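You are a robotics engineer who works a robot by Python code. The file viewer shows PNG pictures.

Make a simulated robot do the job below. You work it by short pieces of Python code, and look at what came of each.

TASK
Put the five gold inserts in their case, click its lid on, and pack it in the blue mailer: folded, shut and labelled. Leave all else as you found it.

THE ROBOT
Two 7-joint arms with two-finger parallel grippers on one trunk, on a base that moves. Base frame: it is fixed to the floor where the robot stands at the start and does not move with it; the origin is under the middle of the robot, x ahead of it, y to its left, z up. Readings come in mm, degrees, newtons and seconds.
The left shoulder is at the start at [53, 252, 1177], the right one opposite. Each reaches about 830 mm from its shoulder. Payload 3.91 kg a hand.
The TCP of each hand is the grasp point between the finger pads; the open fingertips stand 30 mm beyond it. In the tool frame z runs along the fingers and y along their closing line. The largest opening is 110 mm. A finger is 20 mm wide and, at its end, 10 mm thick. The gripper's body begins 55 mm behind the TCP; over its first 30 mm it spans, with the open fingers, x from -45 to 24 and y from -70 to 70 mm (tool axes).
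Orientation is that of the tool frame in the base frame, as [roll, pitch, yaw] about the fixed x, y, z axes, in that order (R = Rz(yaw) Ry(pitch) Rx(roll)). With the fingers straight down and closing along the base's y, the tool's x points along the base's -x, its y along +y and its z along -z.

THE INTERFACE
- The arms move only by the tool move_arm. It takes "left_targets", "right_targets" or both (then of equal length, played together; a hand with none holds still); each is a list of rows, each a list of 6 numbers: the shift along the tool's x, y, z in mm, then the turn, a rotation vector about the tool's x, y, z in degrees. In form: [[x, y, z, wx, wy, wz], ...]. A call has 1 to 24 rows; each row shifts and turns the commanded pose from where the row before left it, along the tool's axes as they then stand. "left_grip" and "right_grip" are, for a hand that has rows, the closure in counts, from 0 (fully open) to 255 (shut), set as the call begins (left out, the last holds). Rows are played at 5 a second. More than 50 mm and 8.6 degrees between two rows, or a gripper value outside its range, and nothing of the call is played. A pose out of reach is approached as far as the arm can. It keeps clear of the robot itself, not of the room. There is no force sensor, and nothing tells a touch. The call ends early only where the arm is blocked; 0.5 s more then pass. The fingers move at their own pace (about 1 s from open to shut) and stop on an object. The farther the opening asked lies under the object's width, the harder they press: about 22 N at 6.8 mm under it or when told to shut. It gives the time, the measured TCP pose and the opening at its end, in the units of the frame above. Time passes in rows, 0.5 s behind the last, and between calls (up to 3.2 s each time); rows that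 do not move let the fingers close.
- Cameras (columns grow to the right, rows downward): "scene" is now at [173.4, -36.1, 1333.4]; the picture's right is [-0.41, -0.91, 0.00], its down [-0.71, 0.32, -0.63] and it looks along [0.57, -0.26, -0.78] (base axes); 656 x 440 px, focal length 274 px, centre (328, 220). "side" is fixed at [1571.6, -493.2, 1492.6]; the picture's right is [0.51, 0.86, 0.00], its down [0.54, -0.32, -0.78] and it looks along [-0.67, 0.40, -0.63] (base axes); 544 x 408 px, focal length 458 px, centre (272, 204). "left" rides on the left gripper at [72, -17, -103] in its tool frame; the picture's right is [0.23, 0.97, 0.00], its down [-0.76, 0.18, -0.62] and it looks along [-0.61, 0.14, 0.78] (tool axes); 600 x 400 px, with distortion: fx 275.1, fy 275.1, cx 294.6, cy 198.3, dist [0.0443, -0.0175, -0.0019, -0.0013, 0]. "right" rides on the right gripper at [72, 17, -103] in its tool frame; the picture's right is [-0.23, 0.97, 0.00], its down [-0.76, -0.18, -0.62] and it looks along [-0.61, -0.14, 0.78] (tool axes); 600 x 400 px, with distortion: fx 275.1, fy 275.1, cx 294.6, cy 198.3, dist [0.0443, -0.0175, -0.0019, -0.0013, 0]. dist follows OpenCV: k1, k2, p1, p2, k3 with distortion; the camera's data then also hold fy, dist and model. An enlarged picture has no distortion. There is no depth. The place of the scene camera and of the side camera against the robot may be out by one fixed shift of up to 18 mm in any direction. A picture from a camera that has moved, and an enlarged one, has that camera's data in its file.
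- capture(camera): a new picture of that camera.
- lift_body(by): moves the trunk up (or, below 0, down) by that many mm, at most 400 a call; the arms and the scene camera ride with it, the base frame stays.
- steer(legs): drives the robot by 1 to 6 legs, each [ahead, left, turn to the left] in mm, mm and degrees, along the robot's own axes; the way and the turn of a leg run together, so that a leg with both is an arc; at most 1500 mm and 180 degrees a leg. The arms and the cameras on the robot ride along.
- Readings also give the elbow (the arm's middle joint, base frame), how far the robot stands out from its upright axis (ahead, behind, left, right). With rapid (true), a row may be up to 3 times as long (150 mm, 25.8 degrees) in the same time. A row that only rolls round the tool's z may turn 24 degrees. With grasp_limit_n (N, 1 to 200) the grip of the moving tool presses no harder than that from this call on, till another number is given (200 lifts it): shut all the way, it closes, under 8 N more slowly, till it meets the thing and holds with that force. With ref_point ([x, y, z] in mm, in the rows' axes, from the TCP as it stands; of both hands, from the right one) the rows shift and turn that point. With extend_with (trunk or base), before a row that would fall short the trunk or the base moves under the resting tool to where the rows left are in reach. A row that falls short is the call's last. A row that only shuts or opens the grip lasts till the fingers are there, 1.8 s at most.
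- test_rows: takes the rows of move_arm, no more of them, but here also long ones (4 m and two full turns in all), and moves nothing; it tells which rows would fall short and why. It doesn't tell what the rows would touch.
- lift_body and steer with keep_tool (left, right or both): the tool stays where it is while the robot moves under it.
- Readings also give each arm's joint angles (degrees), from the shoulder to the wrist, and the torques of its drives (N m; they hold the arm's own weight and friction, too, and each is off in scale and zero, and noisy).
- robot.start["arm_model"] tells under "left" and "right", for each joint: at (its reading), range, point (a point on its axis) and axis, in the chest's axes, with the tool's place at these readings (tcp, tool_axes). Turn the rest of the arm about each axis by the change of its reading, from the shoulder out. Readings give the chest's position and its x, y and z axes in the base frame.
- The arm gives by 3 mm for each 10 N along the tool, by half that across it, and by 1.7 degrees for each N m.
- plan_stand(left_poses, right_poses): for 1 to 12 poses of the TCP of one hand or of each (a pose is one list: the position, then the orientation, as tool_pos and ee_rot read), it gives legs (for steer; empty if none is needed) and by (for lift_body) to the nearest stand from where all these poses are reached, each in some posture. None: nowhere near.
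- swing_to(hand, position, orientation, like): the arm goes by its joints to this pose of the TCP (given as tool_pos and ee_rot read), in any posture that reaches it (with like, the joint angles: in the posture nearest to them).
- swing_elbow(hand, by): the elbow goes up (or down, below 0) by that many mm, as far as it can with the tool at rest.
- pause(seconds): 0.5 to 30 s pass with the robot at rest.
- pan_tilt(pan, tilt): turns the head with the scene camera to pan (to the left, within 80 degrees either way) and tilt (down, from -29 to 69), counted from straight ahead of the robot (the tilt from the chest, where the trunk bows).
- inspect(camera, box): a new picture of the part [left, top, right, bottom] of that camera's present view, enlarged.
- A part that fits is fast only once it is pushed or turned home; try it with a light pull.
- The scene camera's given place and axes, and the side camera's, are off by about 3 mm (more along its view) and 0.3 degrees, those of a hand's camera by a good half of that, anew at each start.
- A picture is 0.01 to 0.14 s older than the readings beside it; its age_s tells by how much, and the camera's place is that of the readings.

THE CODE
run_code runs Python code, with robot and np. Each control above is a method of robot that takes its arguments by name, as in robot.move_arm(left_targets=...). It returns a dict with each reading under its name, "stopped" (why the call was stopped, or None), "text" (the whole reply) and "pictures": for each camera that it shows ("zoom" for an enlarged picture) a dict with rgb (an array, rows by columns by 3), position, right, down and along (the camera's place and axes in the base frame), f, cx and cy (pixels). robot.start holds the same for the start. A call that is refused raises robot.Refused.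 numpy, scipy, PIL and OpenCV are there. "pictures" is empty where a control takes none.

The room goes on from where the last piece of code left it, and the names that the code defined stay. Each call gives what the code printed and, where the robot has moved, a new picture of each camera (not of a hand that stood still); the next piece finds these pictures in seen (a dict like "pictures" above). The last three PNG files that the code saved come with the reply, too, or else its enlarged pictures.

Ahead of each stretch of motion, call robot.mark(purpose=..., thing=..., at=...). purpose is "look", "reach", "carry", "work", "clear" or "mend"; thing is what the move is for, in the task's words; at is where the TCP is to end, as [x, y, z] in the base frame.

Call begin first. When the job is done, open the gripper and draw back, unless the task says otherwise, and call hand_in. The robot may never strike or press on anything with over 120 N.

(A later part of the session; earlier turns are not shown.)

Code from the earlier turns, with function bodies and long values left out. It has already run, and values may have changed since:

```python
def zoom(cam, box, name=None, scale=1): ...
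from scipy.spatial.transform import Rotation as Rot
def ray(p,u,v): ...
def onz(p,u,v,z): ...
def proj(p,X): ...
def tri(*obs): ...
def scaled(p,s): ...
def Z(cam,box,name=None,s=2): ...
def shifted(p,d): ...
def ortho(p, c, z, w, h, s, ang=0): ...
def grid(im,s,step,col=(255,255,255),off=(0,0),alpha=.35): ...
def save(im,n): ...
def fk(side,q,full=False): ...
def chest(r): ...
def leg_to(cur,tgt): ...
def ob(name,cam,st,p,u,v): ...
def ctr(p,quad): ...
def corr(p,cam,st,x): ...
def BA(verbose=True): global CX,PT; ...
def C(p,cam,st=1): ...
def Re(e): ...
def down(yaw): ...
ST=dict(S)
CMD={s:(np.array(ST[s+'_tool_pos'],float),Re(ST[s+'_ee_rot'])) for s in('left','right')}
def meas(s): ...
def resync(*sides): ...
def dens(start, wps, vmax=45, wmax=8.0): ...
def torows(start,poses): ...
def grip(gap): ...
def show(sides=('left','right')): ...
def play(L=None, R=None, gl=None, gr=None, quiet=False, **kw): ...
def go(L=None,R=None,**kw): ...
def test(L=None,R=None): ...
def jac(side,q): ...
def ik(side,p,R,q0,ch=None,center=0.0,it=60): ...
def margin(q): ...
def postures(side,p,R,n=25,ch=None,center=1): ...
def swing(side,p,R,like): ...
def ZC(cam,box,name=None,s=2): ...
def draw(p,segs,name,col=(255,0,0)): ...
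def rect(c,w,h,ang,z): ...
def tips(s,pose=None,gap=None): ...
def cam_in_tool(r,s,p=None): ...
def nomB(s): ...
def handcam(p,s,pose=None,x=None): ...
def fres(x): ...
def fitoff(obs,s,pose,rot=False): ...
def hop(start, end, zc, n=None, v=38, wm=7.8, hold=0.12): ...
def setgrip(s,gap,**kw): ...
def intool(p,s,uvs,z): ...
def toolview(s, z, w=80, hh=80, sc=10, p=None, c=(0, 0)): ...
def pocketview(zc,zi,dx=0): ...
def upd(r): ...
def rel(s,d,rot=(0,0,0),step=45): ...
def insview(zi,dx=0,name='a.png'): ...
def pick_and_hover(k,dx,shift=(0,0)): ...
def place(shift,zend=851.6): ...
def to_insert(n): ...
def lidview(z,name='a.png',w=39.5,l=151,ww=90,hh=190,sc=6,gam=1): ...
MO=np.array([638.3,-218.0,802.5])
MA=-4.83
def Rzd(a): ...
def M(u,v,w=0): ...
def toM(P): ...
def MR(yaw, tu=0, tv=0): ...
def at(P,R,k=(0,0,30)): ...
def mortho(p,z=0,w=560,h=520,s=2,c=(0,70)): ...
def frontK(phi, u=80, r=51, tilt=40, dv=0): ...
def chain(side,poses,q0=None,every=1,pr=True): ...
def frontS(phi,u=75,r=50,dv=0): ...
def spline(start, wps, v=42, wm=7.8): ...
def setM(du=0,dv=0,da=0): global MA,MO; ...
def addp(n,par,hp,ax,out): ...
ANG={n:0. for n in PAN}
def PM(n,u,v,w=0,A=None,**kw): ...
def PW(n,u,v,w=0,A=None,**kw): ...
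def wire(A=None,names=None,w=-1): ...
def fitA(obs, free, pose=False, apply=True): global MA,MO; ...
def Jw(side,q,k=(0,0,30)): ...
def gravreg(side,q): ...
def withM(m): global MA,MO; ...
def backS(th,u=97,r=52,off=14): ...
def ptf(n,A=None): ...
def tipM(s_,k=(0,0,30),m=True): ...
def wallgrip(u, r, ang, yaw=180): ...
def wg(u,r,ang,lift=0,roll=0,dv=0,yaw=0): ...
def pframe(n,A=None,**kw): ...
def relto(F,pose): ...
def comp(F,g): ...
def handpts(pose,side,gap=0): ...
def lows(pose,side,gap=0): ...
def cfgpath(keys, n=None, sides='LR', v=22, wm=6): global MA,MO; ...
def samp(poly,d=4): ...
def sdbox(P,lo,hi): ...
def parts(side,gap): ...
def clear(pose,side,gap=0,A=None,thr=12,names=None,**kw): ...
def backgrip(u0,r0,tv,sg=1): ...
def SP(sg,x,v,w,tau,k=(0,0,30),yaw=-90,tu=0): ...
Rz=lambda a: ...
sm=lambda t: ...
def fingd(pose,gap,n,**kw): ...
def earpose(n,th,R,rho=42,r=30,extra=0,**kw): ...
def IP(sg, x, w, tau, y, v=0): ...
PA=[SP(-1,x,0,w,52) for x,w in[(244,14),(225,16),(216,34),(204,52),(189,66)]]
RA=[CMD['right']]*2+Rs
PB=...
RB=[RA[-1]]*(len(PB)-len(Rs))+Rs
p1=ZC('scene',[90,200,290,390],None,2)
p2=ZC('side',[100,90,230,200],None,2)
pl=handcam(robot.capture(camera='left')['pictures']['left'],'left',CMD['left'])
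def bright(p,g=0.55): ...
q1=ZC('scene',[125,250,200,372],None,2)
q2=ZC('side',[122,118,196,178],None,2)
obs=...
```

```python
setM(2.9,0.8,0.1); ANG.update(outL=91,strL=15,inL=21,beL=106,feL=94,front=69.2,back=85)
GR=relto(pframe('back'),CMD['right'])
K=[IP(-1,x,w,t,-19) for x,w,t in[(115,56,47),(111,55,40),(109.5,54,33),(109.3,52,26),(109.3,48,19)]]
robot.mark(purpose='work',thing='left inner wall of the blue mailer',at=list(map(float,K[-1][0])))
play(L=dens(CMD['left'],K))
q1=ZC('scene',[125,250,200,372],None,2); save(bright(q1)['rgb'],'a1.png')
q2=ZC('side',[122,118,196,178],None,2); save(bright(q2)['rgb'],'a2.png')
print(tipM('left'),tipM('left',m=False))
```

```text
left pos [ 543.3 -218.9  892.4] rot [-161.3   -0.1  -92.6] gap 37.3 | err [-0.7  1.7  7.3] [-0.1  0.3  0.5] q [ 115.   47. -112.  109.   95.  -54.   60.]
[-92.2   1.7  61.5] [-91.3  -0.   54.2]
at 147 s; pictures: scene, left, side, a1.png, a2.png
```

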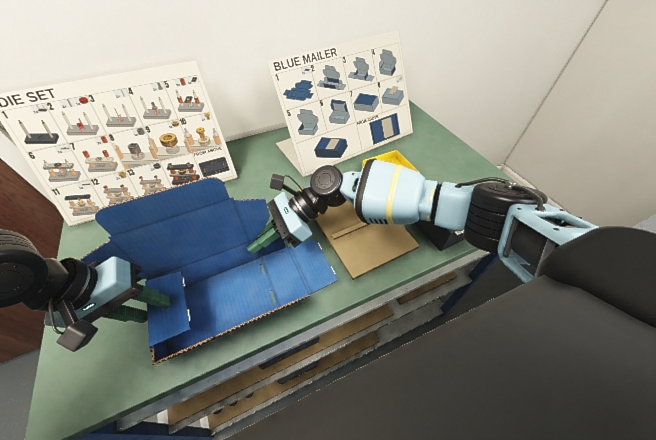

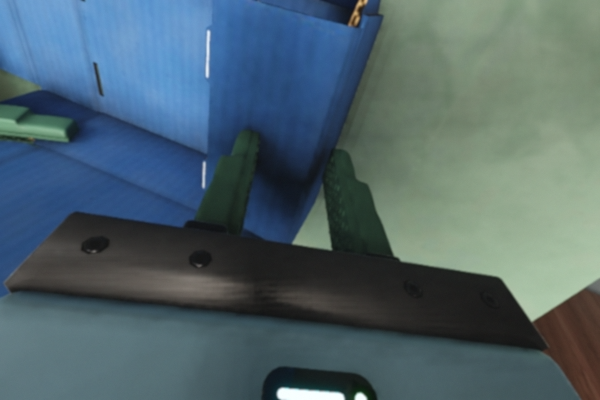

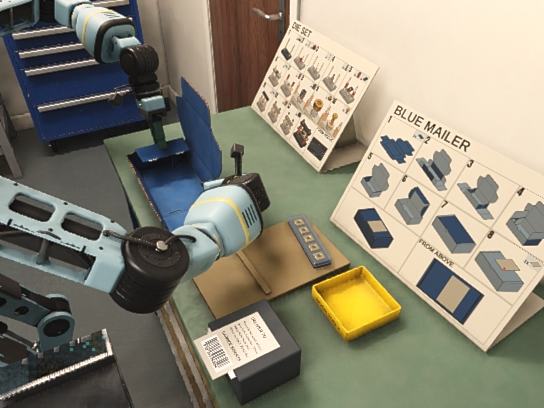

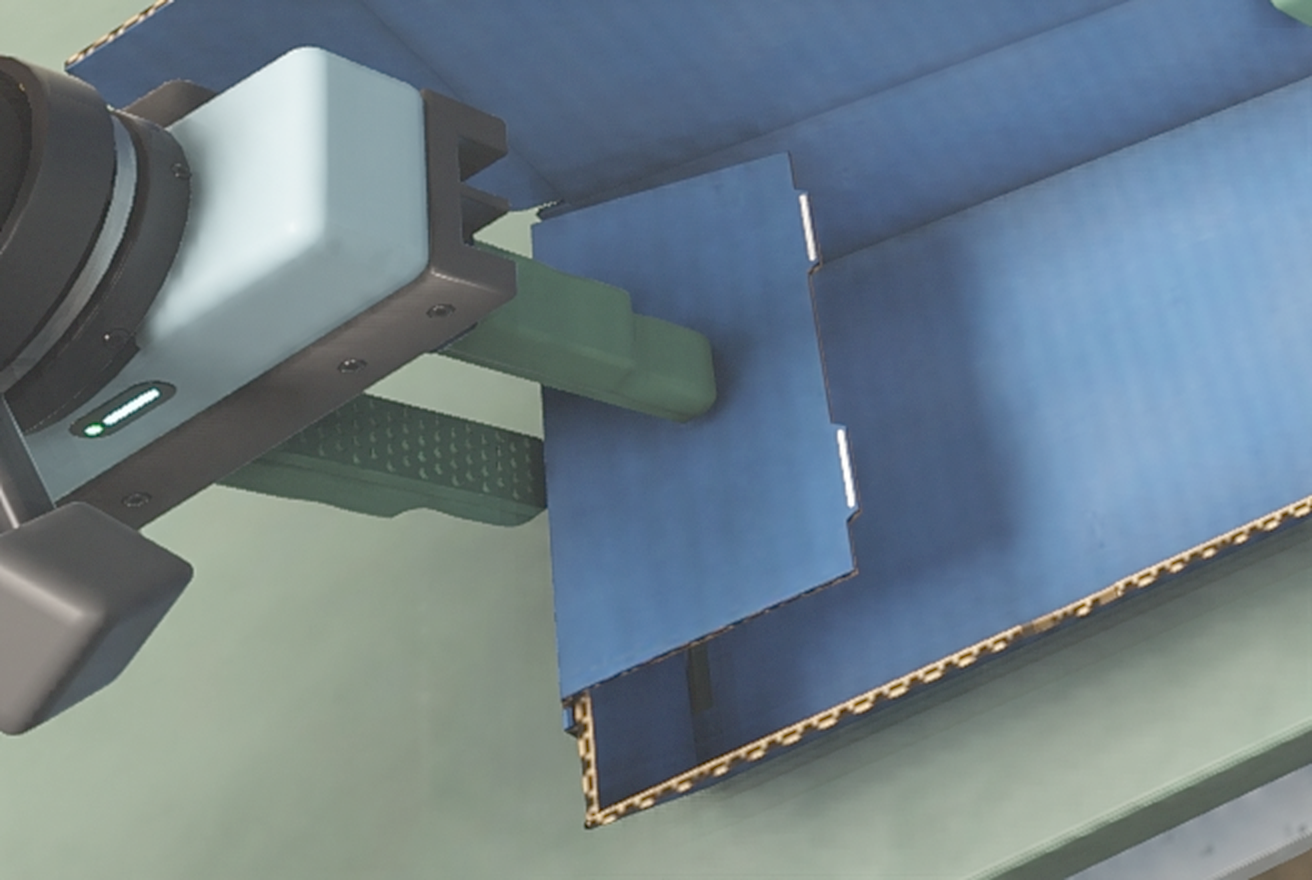

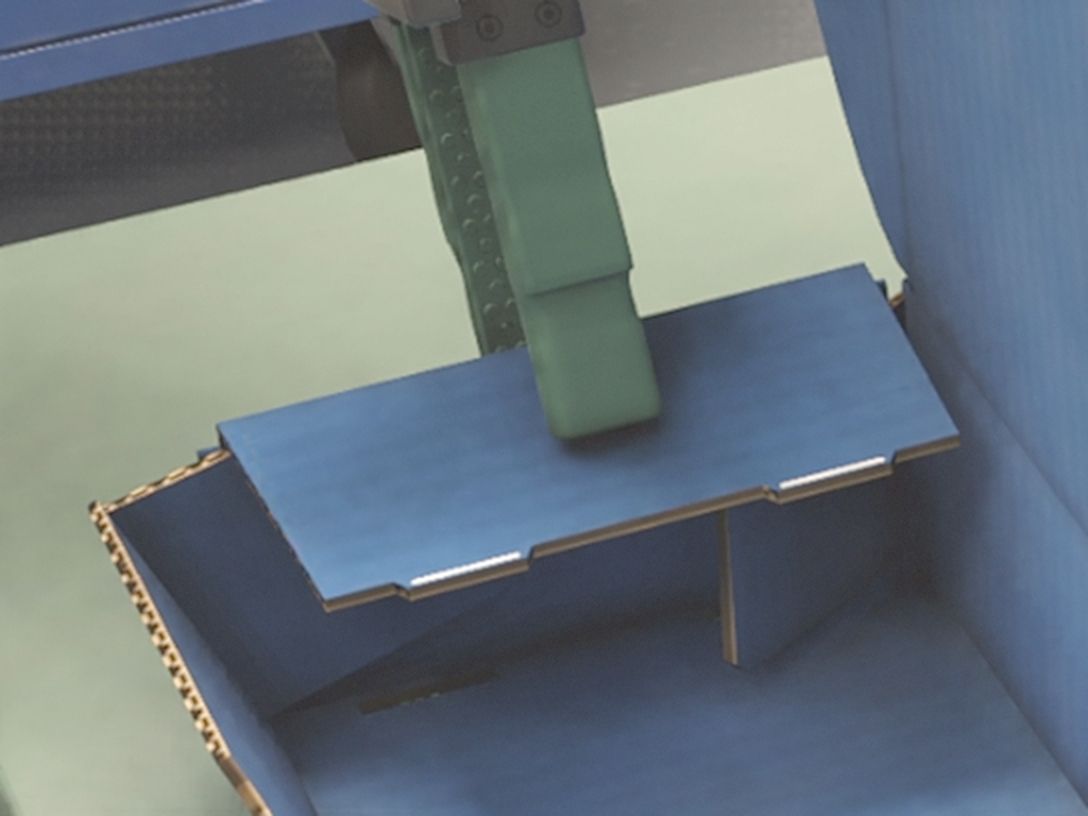

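```python
setM(1.3,0.2,0); ANG.update(outL=90,strL=25,inL=55,beL=100,feL=92,front=69.2)
GR=relto(pframe('back'),CMD['right'])
def piv(x,v,w,phi,tau,gap,lean=0):
    # left hand: inner corner of the inner finger at (x,v,w); the other finger lies phi degrees round from outward to the front
    R=Rzd(MA)@Rot.from_euler('y',lean,degrees=True).as_matrix()@Rzd(phi)@Rzd(-MA)@MR(-90,0,-tau)
    return at(M(-x,v,w),R,(0,-gap/2,30))
print(toM(CMD['left'][0]+CMD['left'][1]@[0,-19,30]),toM(CMD['left'][0]+CMD['left'][1]@[0,19,30]))
P1=[piv(x,v,w,ph,19,g) for x,v,w,ph,g in[(73,0,69,2,52),(72,-3,73,9,70),(72,-7,75,17,86),(71,-12,76,25.5,86),(71,-17,76,34,86),(70,-21,76,42.5,86),(70,-24,76,51,86),(70,-24,76,59.5,86),(70,-24,76,68,86),(70,-24,76,76,86),(70,-24,76,84,86),(70,-24,76,90,86)]]
for i,w in enumerate(P1): print(i,toM(w[0]+w[1]@[0,43,30]),clear(w,'left',86,thr=12))
print(chain('left',P1,every=3)); print(np.round(np.array(torows(CMD['left'],P1)),1)); print(test(L=P1))
```

```text
[-74.7  -0.2  60.4] [-110.6   -0.2   48. ]
0 [-138.2   -2.3   46.5] {'tip-:inL': -4.5}
1 [-144.8  -14.5   47.6] {'tip-:inL': -2.6}
2 [-149.8  -30.8   47. ] {'tip-:inL': -2.1}
3 [-144.4  -47.    48. ] {'tip-:inL': -1.6}
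4 [-138.4  -62.5   48. ] {'tip-:inL': -1.9}
5 [-130.   -75.9   48. ] {'tip-:inL': -1.7}
6 [-121.2  -87.2   48. ] {'tip+:front': 10.0, 'tip+:feL': 10.0, 'tip-:inL': -2.0}
7 [-111.3  -94.1   48. ] {'tip+:front': 9.0, 'tip+:feL': 9.1, 'tip-:inL': -2.1}
8 [-100.5  -99.4   48. ] {'tip+:front': 9.5, 'tip+:feL': 9.6, 'tip-:inL': -1.7}
9 [ -89.7 -102.9   48. ] {'tip-:inL': -2.1}
10 [ -78.5 -104.9   48. ] {'tip-:inL': -2.4}
11 [ -70.  -105.3   48. ] {'tip-:inL': -2.3}
0 [ 110.   49. -106.  110.   92.  -57.   61.] 0.0 elbow [-418. -162.  357.] wrist [-169.   -3.  269.]
3 [100.  56. -95. 122.  74. -62.  95.] 0.0 elbow [-445. -195.  326.] wrist [-172.  -60.  270.]
6 [ 90.  54. -86. 132.  58. -74. 132.] 0.0 elbow [-437. -196.  291.] wrist [-141. -111.  270.]
9 [ 73.  43. -69. 134.  46. -96. 157.] 0.0 elbow [-395. -195.  215.] wrist [ -97. -133.  270.]
11 [  59.   32.  -55.  132.   35. -112.  161.] 0.0 elbow [-342. -214.  147.] wrist [ -70. -136.  270.]
(array([  58.8,   32. ,  -55.3,  132.5,   34.7, -111.8,  160.6]), np.float64(0.0), 3)
[[ 1.   2.6 -7.6  0.  -0.7 -1.9]
 [ 8.3  6.5 -3.4  0.  -2.3 -6.6]
 [11.   7.5 -1.9  0.  -2.6 -7.6]
 [12.5 -0.4 -0.9  0.  -2.8 -8. ]
 [12.   1.5 -0.5  0.  -2.8 -8. ]
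 [11.3  0.8 -0.3  0.  -2.8 -8. ]
 [ 9.7  1.4 -0.5  0.  -2.8 -8. ]
 [ 7.5 -0.5  0.2  0.  -2.8 -8. ]
 [ 7.5 -0.5  0.2  0.  -2.8 -8. ]
 [ 7.  -0.5  0.2  0.  -2.6 -7.6]
 [ 7.  -0.5  0.2  0.  -2.6 -7.6]
 [ 5.3 -0.3  0.1  0.  -2.  -5.7]]
every row is in reach
at 147 s; pictures: scene, side
```

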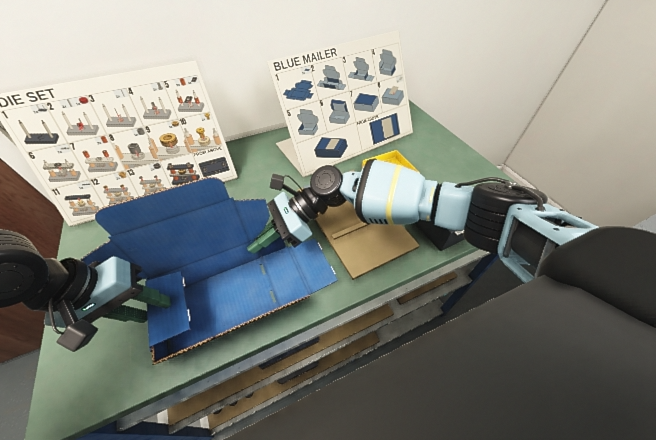

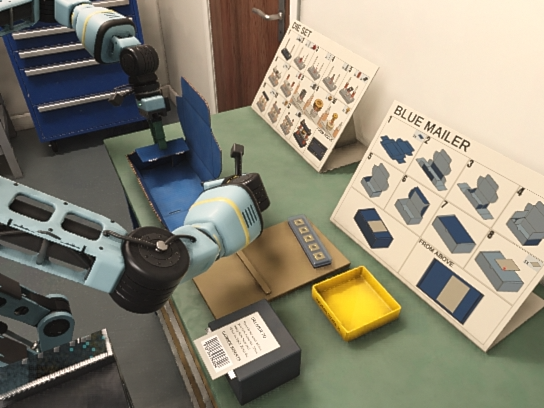

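```python
for PH in (90,76,68):
    P1=[piv(x,v,w,ph*PH/90,19,g) for x,v,w,ph,g in[(73,0,69,2,52),(72,-3,73,9,70),(72,-7,75,18,86),(71,-12,76,28,86),(71,-17,76,38,86),(70,-21,76,48,86),(69,-24,76,58,86),(68,-24,76,68,86),(67,-24,76,79,86),(66,-24,76,90,86)]]
    P2=[piv(68,-28,60,PH,19,46),piv(68,-26,40,PH,12,46,2),piv(78,-24,24,PH,6,46,5),piv(89,-24,18,PH,5,46,6)]
    print(PH,test(L=P1+P2)); print(chain('left',P1+P2,every=20))
    print([np.round(toM(w[0]+w[1]@[0,g/2,30])).tolist() for w,g in [(P1[-1],86)]+[(w,46) for w in P2]])
```

```text
90 every row is in reach
0 [ 110.   49. -106.  110.   92.  -57.   61.] 0.0 elbow [-418. -162.  357.] wrist [-169.   -3.  269.]
13 [  72.   35.  -69.  116.   52. -105.  162.] 0.0 elbow [-352. -176.  194.] wrist [-66. -66. 234.]
(array([  71.8,   34.6,  -68.5,  116.5,   52.1, -104.6,  162.1]), np.float64(0.0), 6)
[[-66.0, -105.0, 48.0], [-68.0, -71.0, 45.0], [-68.0, -71.0, 30.0], [-78.0, -70.0, 19.0], [-89.0, -70.0, 14.0]]
76 every row is in reach
0 [ 110.   49. -106.  110.   92.  -57.   61.] 0.0 elbow [-418. -162.  357.] wrist [-169.   -3.  269.]
13 [ 82.  39. -80. 117.  59. -96. 152.] 0.0 elbow [-370. -161.  236.] wrist [-76. -65. 235.]
(array([ 81.5,  38.6, -79.7, 117. ,  58.6, -95.8, 152.3]), np.float64(0.0), 10)
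[[-86.0, -103.0, 48.0], [-79.0, -70.0, 45.0], [-79.0, -70.0, 31.0], [-89.0, -68.0, 20.0], [-100.0, -68.0, 15.0]]
68 every row is in reach
0 [ 110.   49. -106.  110.   92.  -57.   61.] 0.0 elbow [-418. -162.  357.] wrist [-169.   -2.  269.]
13 [ 85.  40. -84. 117.  61. -92. 145.] 0.0 elbow [-376. -157.  252.] wrist [-82. -63. 236.]
(array([ 85.1,  39.8, -83.6, 117. ,  60.9, -92.3, 145.1]), np.float64(0.0), 10)
[[-96.0, -99.0, 48.0], [-84.0, -68.0, 45.0], [-85.0, -68.0, 31.0], [-95.0, -66.0, 21.0], [-106.0, -66.0, 16.0]]
at 147 s; pictures: scene, side
```

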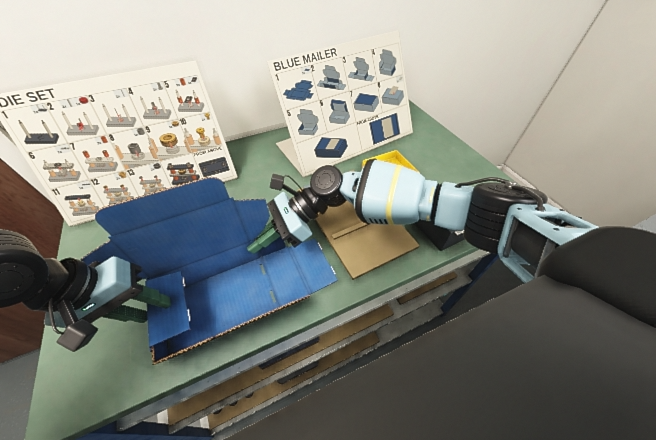

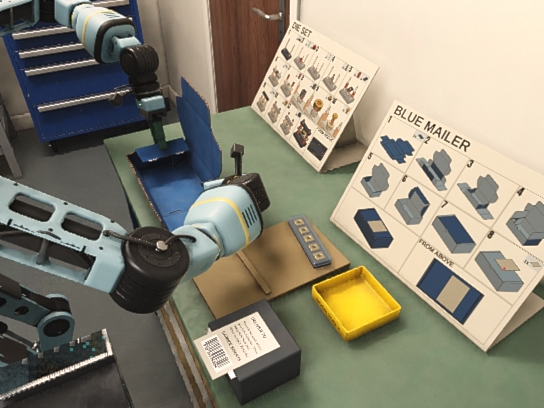

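```python
PH=76
P1=[piv(x,v,w,ph*PH/90,19,g) for x,v,w,ph,g in[(73,0,75,3,56),(72,-3,76,10,76),(72,-7,76,20,86),(71,-12,76,30,86),(71,-17,76,40,86),(70,-21,76,50,86),(69,-24,76,60,86),(68,-24,76,70,86),(67,-24,76,80,86),(66,-24,76,90,86)]]
robot.mark(purpose='mend',thing='front wall of the blue mailer',at=list(map(float,P1[-1][0])))
play(L=[piv(75,0,73,0,19,38)],quiet=True)
play(L=P1,gl=86)
q1=ZC('scene',[125,250,215,380],None,2); draw(bright(q1),wire(),'a1.png')
q2=ZC('side',[112,112,196,184],None,2); draw(bright(q2),wire(),'a2.png')
print(tipM('left'),tipM('left',m=False))
```

```text
left pos [ 566.  -293.9  892.4] rot [-161.4    0.6  -16.9] gap 86.0 | err [ 1.8  0.6 -0.5] [-0.2  0.7  0.2] q [ 104.   43. -103.  133.   53.  -78.  173.]
[-74.4 -62.9  61.5] [-75.8 -63.4  62. ]
at 150 s; pictures: scene, right, left, side, a1.png, a2.png
```

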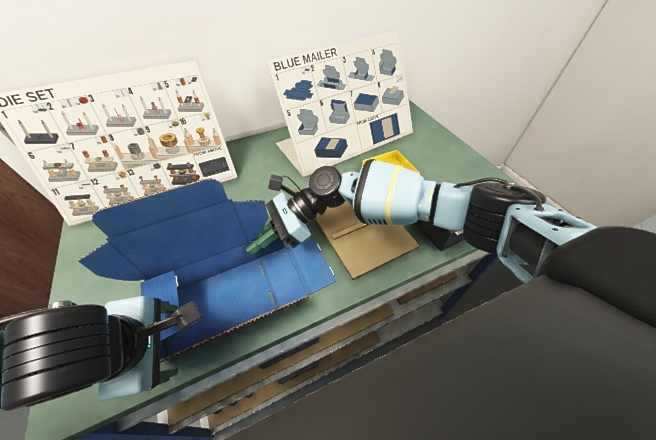

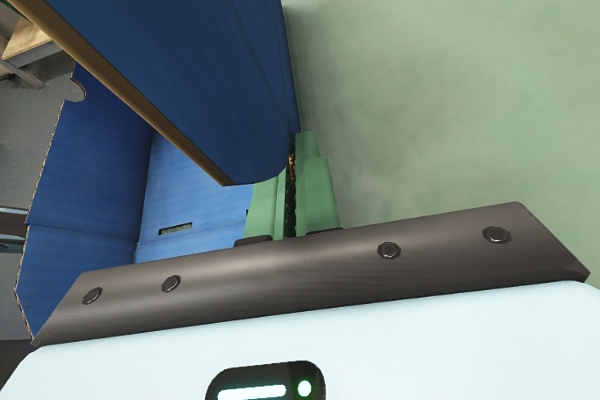

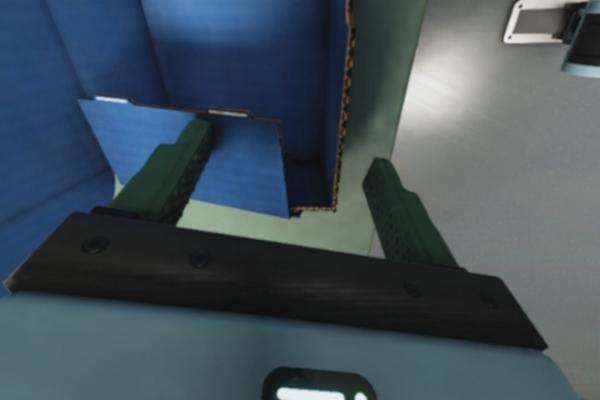

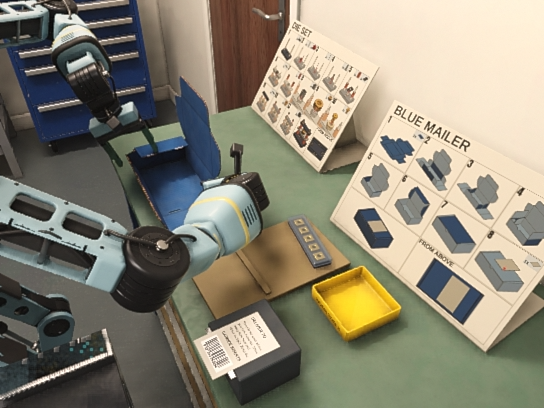

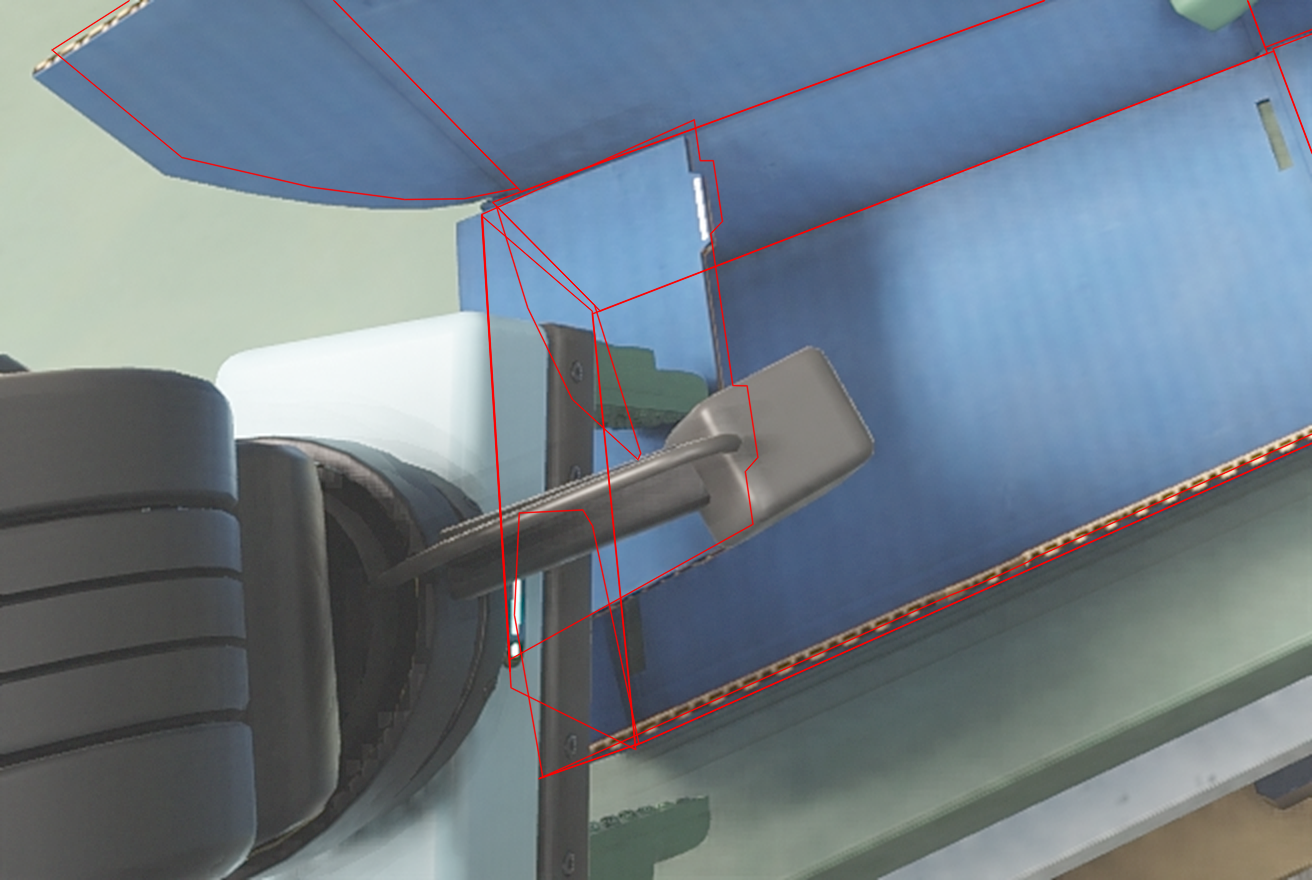

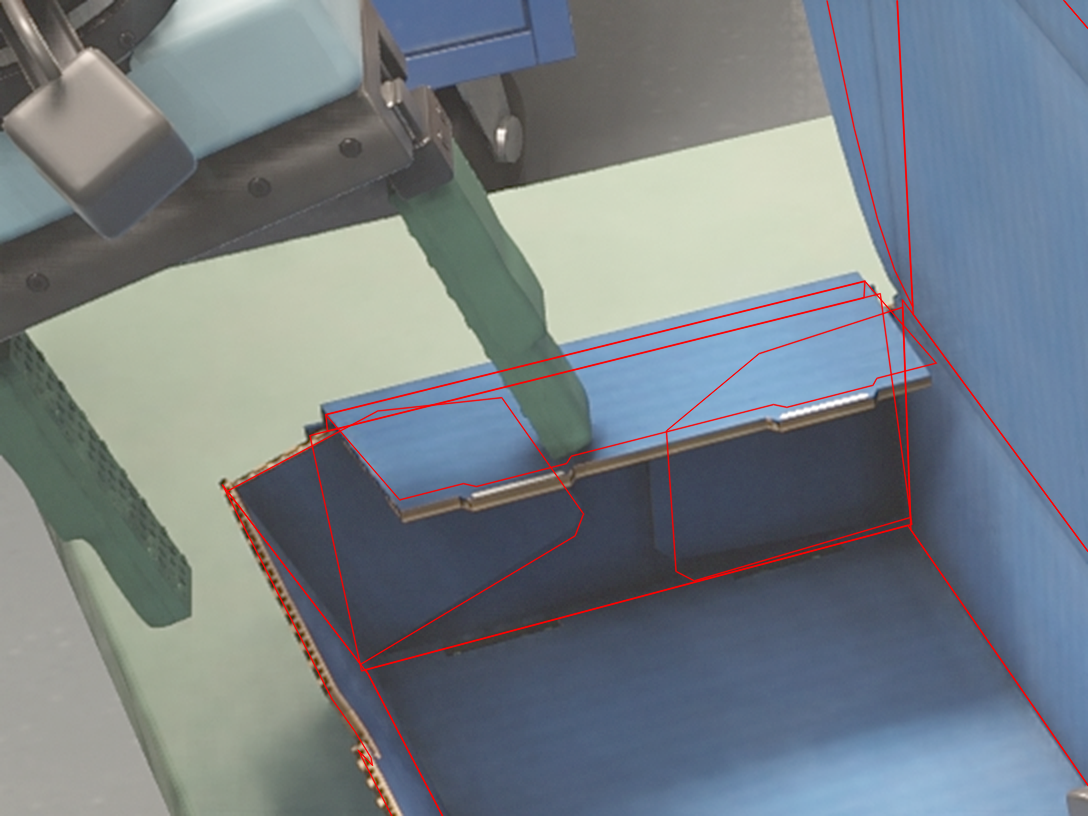

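```python
P2=[piv(70,-37,71,PH,19,46),piv(70,-33,70,PH,19,46),piv(70,-33,65,PH,19,46),piv(70,-32.5,59,PH,18,46)]
robot.mark(purpose='work',thing='front wall and left inner wall of the blue mailer',at=list(map(float,P2[-1][0])))
play(L=P2,gl=46)
q2=ZC('side',[112,112,196,184],None,2); draw(bright(q2),wire(front=85) if False else wire(dict(ANG,front=85,strL=50,inL=55,beL=90)),'a2.png')
pl=handcam(robot.capture(camera='left')['pictures']['left'],'left',meas('left')); draw(bright(pl),wire(dict(ANG,front=85,strL=50,inL=55,beL=90),names=['base','outL','inL','front']),'a3.png')
print(tipM('left'),tipM('left',m=False))
```

```text
left pos [ 565.4 -283.7  882.8] rot [-162.6    0.4  -16.9] gap 46.4 | err [-0.   0.6 -0.1] [-0.5  0.6  0.2] q [ 96.  44. -96. 130.  53. -81. 167.]
[-75.6 -53.3  51.7] [-75.3 -53.7  51.9]
at 152 s; pictures: scene, left, side, a2.png, a3.png
```

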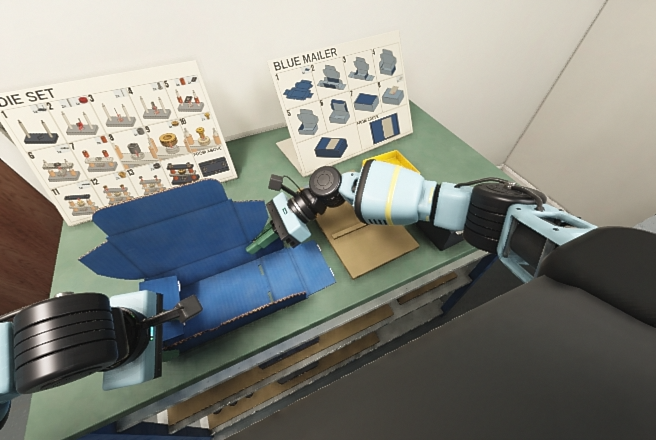

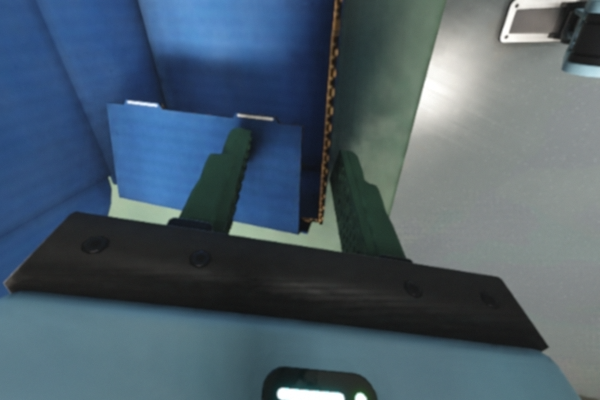

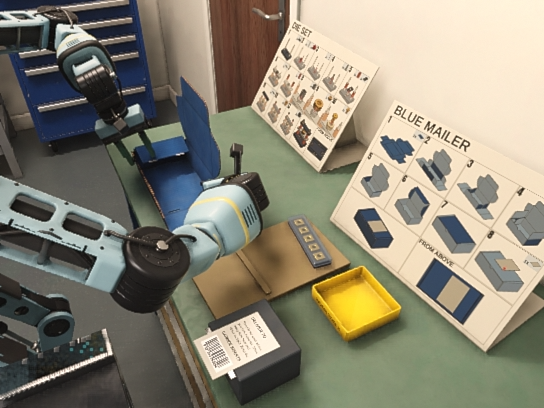

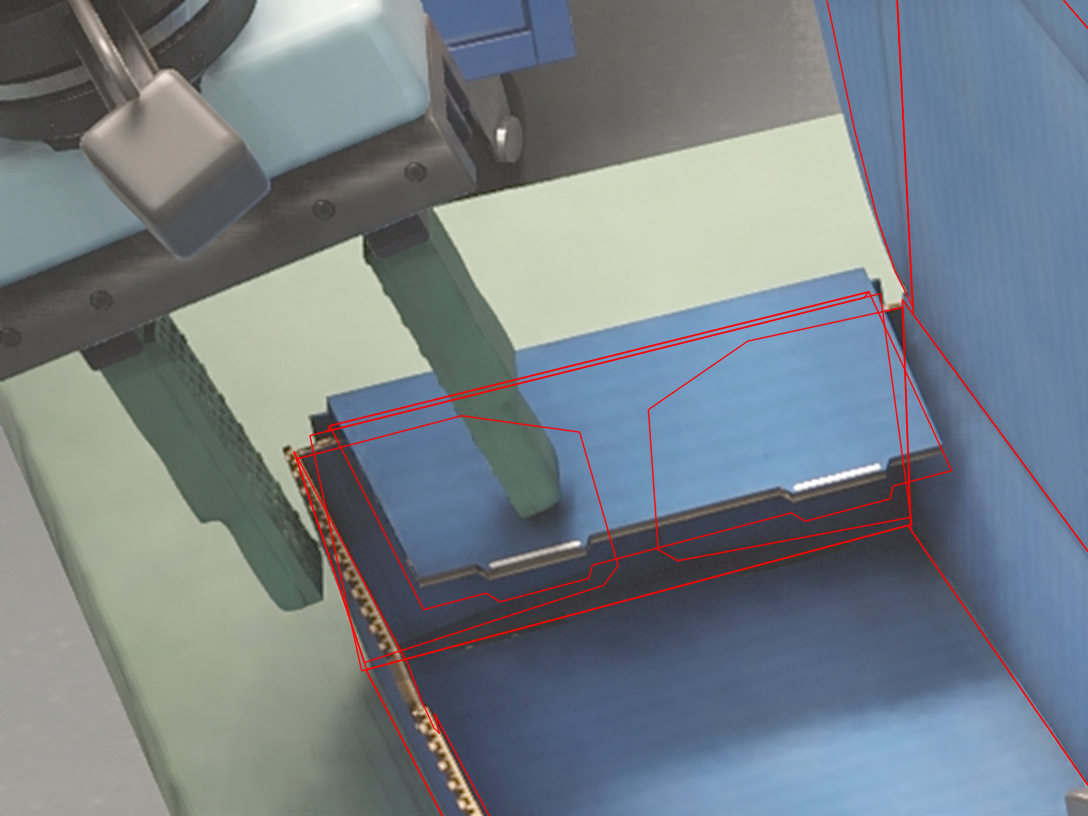

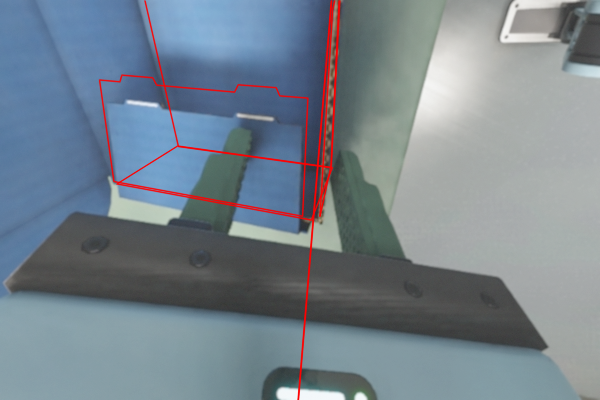

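```python
q1=ZC('scene',[125,250,215,380],None,2)
ANG.update(front=85,strL=45,inL=65,beL=90,feL=90,outL=84)
obs=[(q2,'inL',(-239,61),(941,447)),(q2,'inL',(-239,-61),(420,581)),(q2,'inL',(-178.5,-63.5,-2.4),(328,397)),(q2,'inL',(-178.5,63.5,-2.4),(864,268)),(q2,'outL',(-172,-67.5),(311,416)),(q2,'outL',(-172,67.5),(880,280)),(q2,'front',(-105.3,-129.5),(287,450)),(q2,'back',(-105.3,129.5),(903,297)),
(pl,'inL',(-239,61),(108,104)),(pl,'inL',(-239,-61),(301,127)),(pl,'inL',(-178.5,-63.5,-2.4),(299,233)),(pl,'front',(-105.3,-129.5),(321,222))]
fitA(obs,['outL','strL','inL','front'],pose=True,apply=False)
draw(bright(q1),wire(),'a1.png')
```

```text
{'outL': 80.8, 'strL': 55.7, 'inL': 59.4, 'front': 81.7} pose [-2.2  1.8 -0.4] res [ 0.2  0.  -0.6  0.2 -0.6 -1.  -0.5 -1.3 -0.9 -1.8 -1.4 -2.3 -0.2 -0.4  1.6 -0.8 -0.5 -1.6  1.2 -1.4 -1.1  0.2  0.1 -1.3]
at 152 s; pictures: a1.png
```

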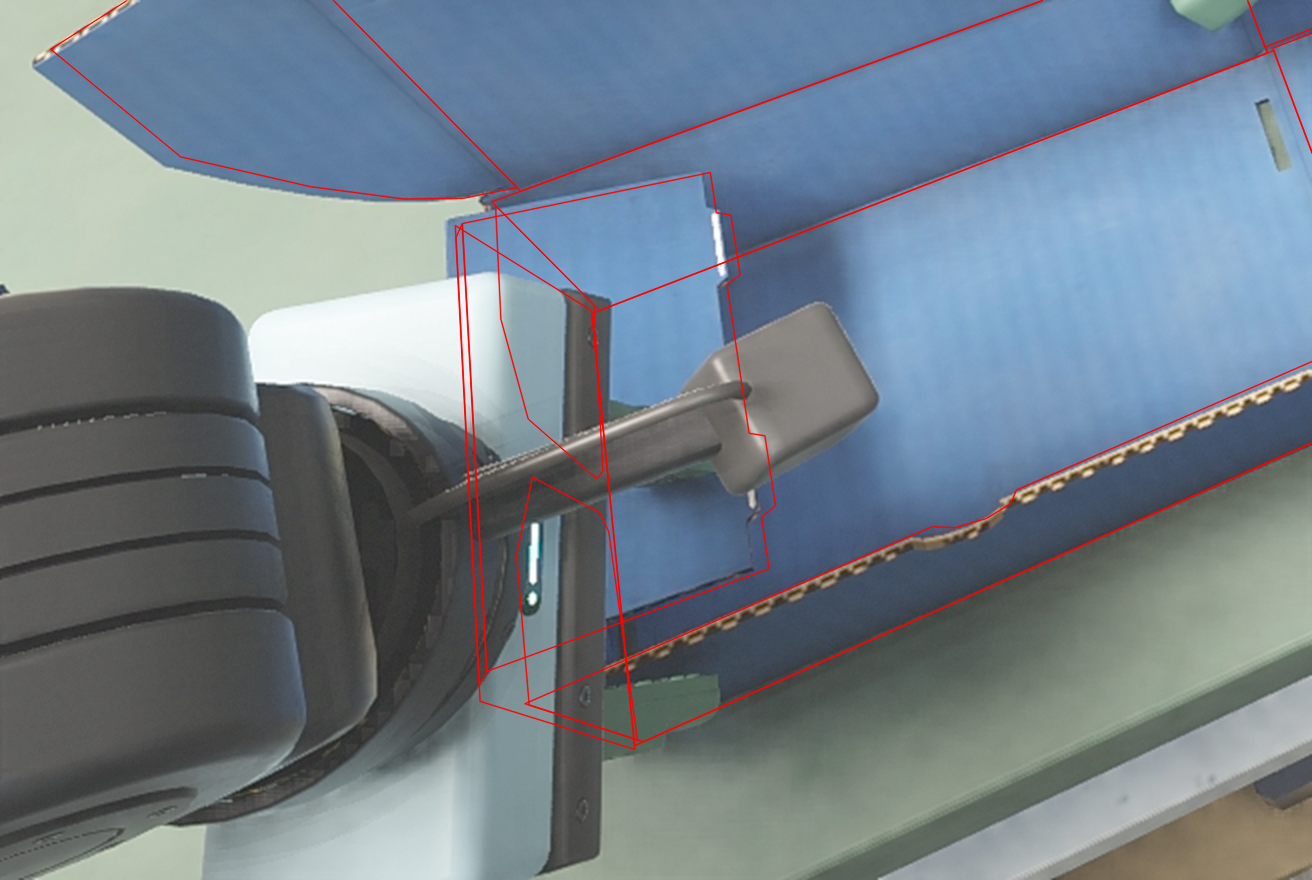

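```python
setM(-2.2,1.8,-0.3); GR=relto(pframe('back'),CMD['right'])
def roll3(xc,w,tau,lean,wl=5,cl=0):
    wF=w-46*np.sin(np.radians(tau)); h=46*np.cos(np.radians(tau))
    vF=-67.7-wF*np.tan(np.radians(wl))-cl; xF=xc-9.7+h*0.242
    v=vF+h*0.970-0.25*min(9.7,105.3-xF)
    return piv(xc-9.7,v,w,PH,tau,46,lean)
P3=[roll3(*a) for a in[(77.5,54,17,0,6),(77.5,48,16,0.5),(78.5,41,14.5,1.5),(81.5,33,13,2.5),(86,26,11,4,5,.5),(91.5,21,9.5,5,5,1),(96.5,19,8,6,5,1)]]
for w in [CMD['left']]+P3: print(toM(w[0]+w[1]@[0,-23,30]),toM(w[0]+w[1]@[0,23,30]))
print(clear(P3[-1],'left',46,thr=8,outL=89,strL=85,inL=90)); print(test(L=P3+[roll3(103,16,8,6,5,1)]))
```

```text
[-67.6 -34.7  59. ] [-78.  -77.2  44.8]
[-67.8 -31.7  54. ] [-78.4 -74.4  40.6]
[-67.8 -30.3  48. ] [-78.6 -73.2  35.4]
[-68.8 -29.5  41. ] [-79.9 -72.7  29.8]
[-71.8 -28.6  33. ] [-83.1 -72.1  23.1]
[-76.3 -28.3  26. ] [-87.8 -72.1  18. ]
[-81.8 -28.3  21. ] [-93.4 -72.3  14.4]
[-86.8 -27.5  19. ] [-98.4 -71.7  13.8]
{'tip+:front': 0.7, 'sh+:front': 1.6, 'tip+:feL': 0.8, 'tip-:feL': 7.9, 'sh+:feL': 1.8, 'tip+:outL': 0.7, 'sh+:outL': 5.2, 'sh-:strL': 7.7, 'tip-:inL': 0.1, 'sh-:inL': 5.0}
every row is in reach
at 152 s; pictures: scene, side
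```

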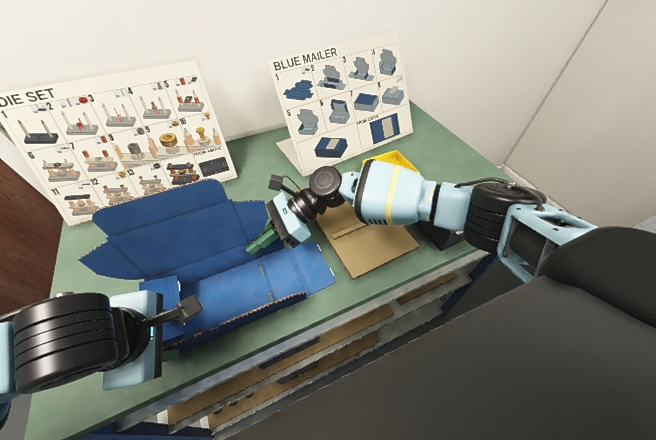

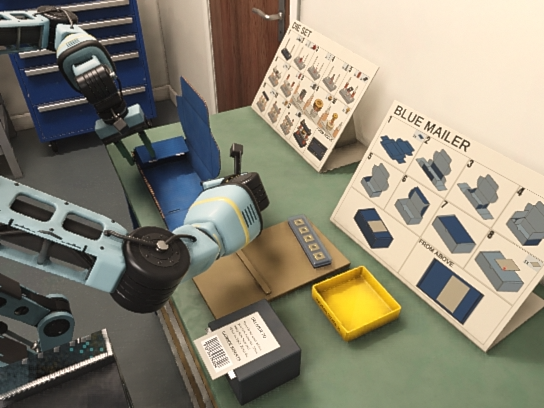

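```python
robot.mark(purpose='work',thing='left inner wall of the blue mailer',at=list(map(float,P3[-1][0])))
play(L=P3)
ANG.update(outL=89,strL=85,inL=90,front=85)
q2=ZC('side',[118,122,192,178],None,2); draw(bright(q2),wire(names=['base','outL','inL','front']),'a2.png')
pl=handcam(robot.capture(camera='left')['pictures']['left'],'left',meas('left')); draw(bright(pl),wire(names=['base','outL','inL','front']),'a3.png')
q1=ZC('scene',[125,250,215,380],None,2); draw(bright(q1),wire(names=['base','outL','inL','front']),'a1.png')
print(tipM('left'),tipM('left',m=False),tipM('right'),tipM('right',m=False))
```

```text
left pos [ 551.1 -273.7  848.3] rot [-173.9    6.   -17.8] gap 46.5 | err [ 0.5 -1.5 -0.2] [-0.4  0.3 -0.3] q [ 96.  40. -97. 120.  62. -85. 160.]
[-92.1 -51.3  16.1] [-92.6 -49.6  16.4] [85.9 68.8 39.5] [85.9 67.5 39.5]
at 154 s; pictures: scene, left, side, a2.png, a3.png, a1.png
```

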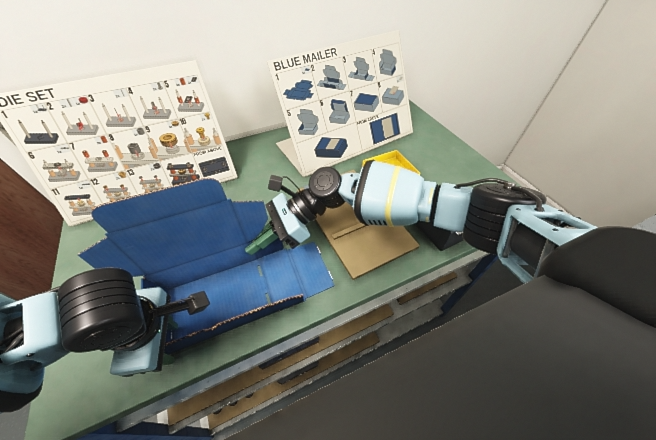

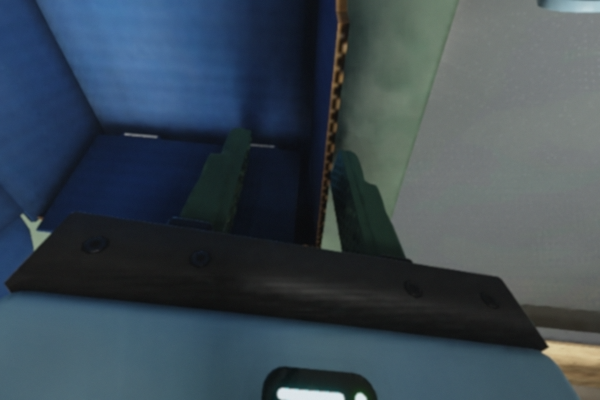

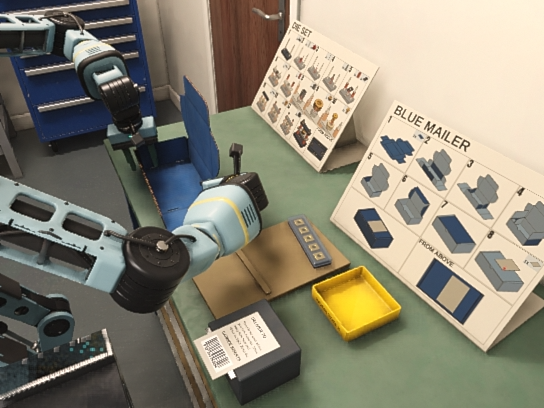

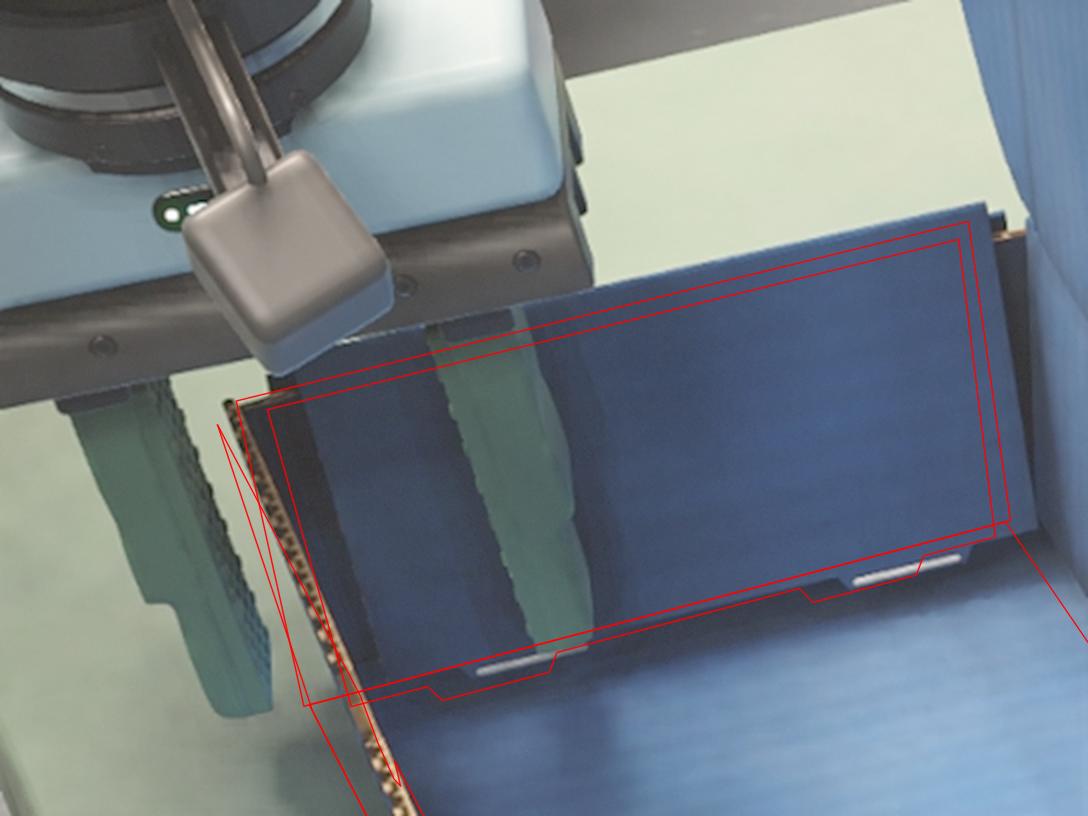

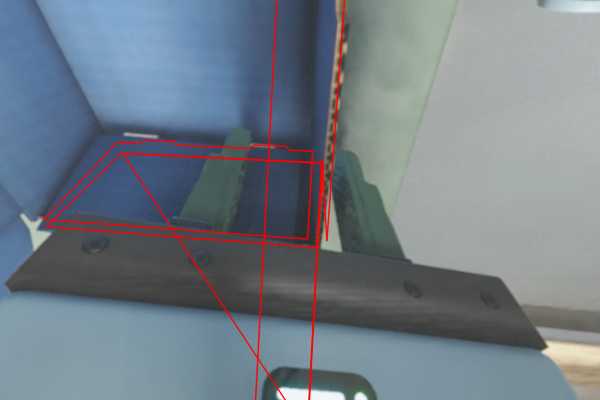

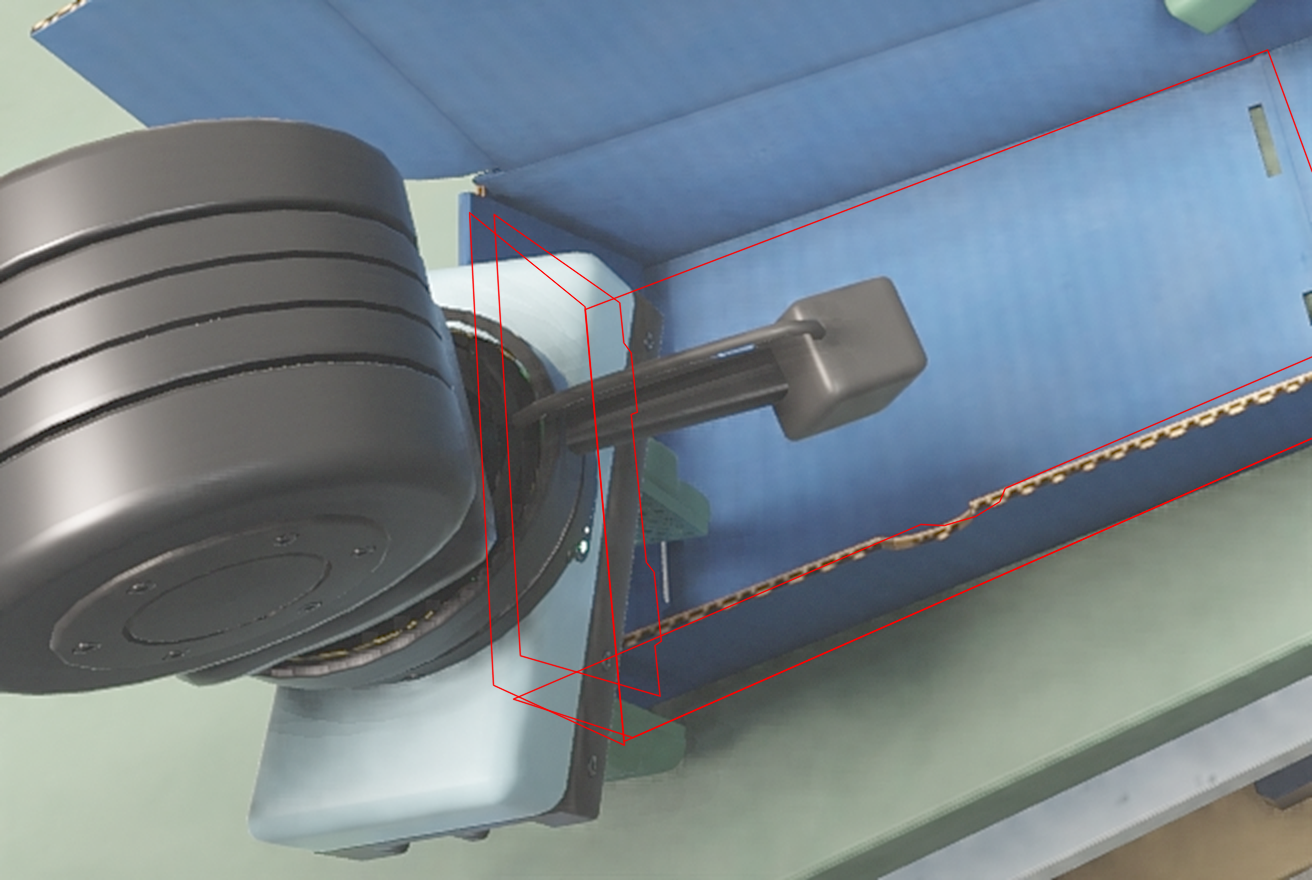

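```python
zl=handcam(Z('left',[80,90,320,250],None,2),'left',meas('left'))
print({k:(v if k!='rgb' else v.shape) for k,v in zl.items()})
zl=Z('left',[80,90,320,250],None,2); save(bright(zl,0.45)['rgb'],'a1.png')
q3=ZC('side',[150,152,194,176],None,2); save(bright(q3,0.45)['rgb'],'a2.png')
obs=[(q2,'inL',(-239,61,-2.4),(1037,528)),(q2,'inL',(-178.5,63.5,-2.4),(986,210)),(q2,'outL',(-172,67.5),(1003,213)),(q2,'outL',(-172,-67.5),(268,377)),(q2,'front',(-105.3,-129.5),(228,403)),(q2,'back',(-105.3,129.5),(1028,226)),(q2,'inL',(-239,-61,-2.4),(383,680)),
(q1,'back',(-105.3,129.5),(475,180)),(q1,'outL',(-172,67.5),(461,194)),(q1,'base',(101.8,35,0),(1264,140)),(q1,'flL',(-150.5,233),(32,32)),(q1,'front',(-10.5,-129.5),(880,541)),(q1,'front',(10.5,-129.5),(974,502)),
(pl,'inL',(-239,61,-2.4),(100,135)),(pl,'inL',(-239,-61,-2.4),(298,150)),(pl,'inL',(-178.5,63.5,-2.4),(37,229))]
m0=(MO.copy(),MA); A0=dict(ANG)
fitA(obs,['outL','strL','inL','front','back'],pose=True,apply=True)
print(PM('inL',-242.5,35,-1.25),PM('inL',-178.5,35,-1.25),PM('outL',-172,35,-1.25),toM(CMD['left'][0]+CMD['left'][1]@[-10,-23,30]))
```

```text
{'position': array([ 633.3, -294.2,  943.7]), 'right': array([-0.1, -1. , -0.1]), 'down': array([-0.7, -0. ,  0.7]), 'along': array([-0.7,  0.2, -0.7]), 'f': 1369.2, 'cx': 1058.6, 'cy': 534.2, 'age_s': 0.036, 'rgb': (792, 1200, 3)}
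{'outL': 88.7, 'strL': 66.5, 'inL': 100.0, 'front': 82.3, 'back': 86.1} pose [-5.5  2.7 -2.2] res [-0.5 -0.2  0.2  0.5 -0.9 -1.6 -0.9 -1.5 -0.1 -0.9 -1.  -1.6 -0.   0.7 -0.5  1.2 -1.3  0.6  0.6 -0.7  0.2 -0.8  1.6 -0.7 -0.5  0.7 -1.2  0.2  1.7
  0.9 -3.2 -1.9]
[-86.5  35.    4.9] [-102.8   35.    66.8] [-109.2   35.    64. ] [-89.8 -31.3  20. ]
at 154 s; pictures: a1.png, a2.png
```

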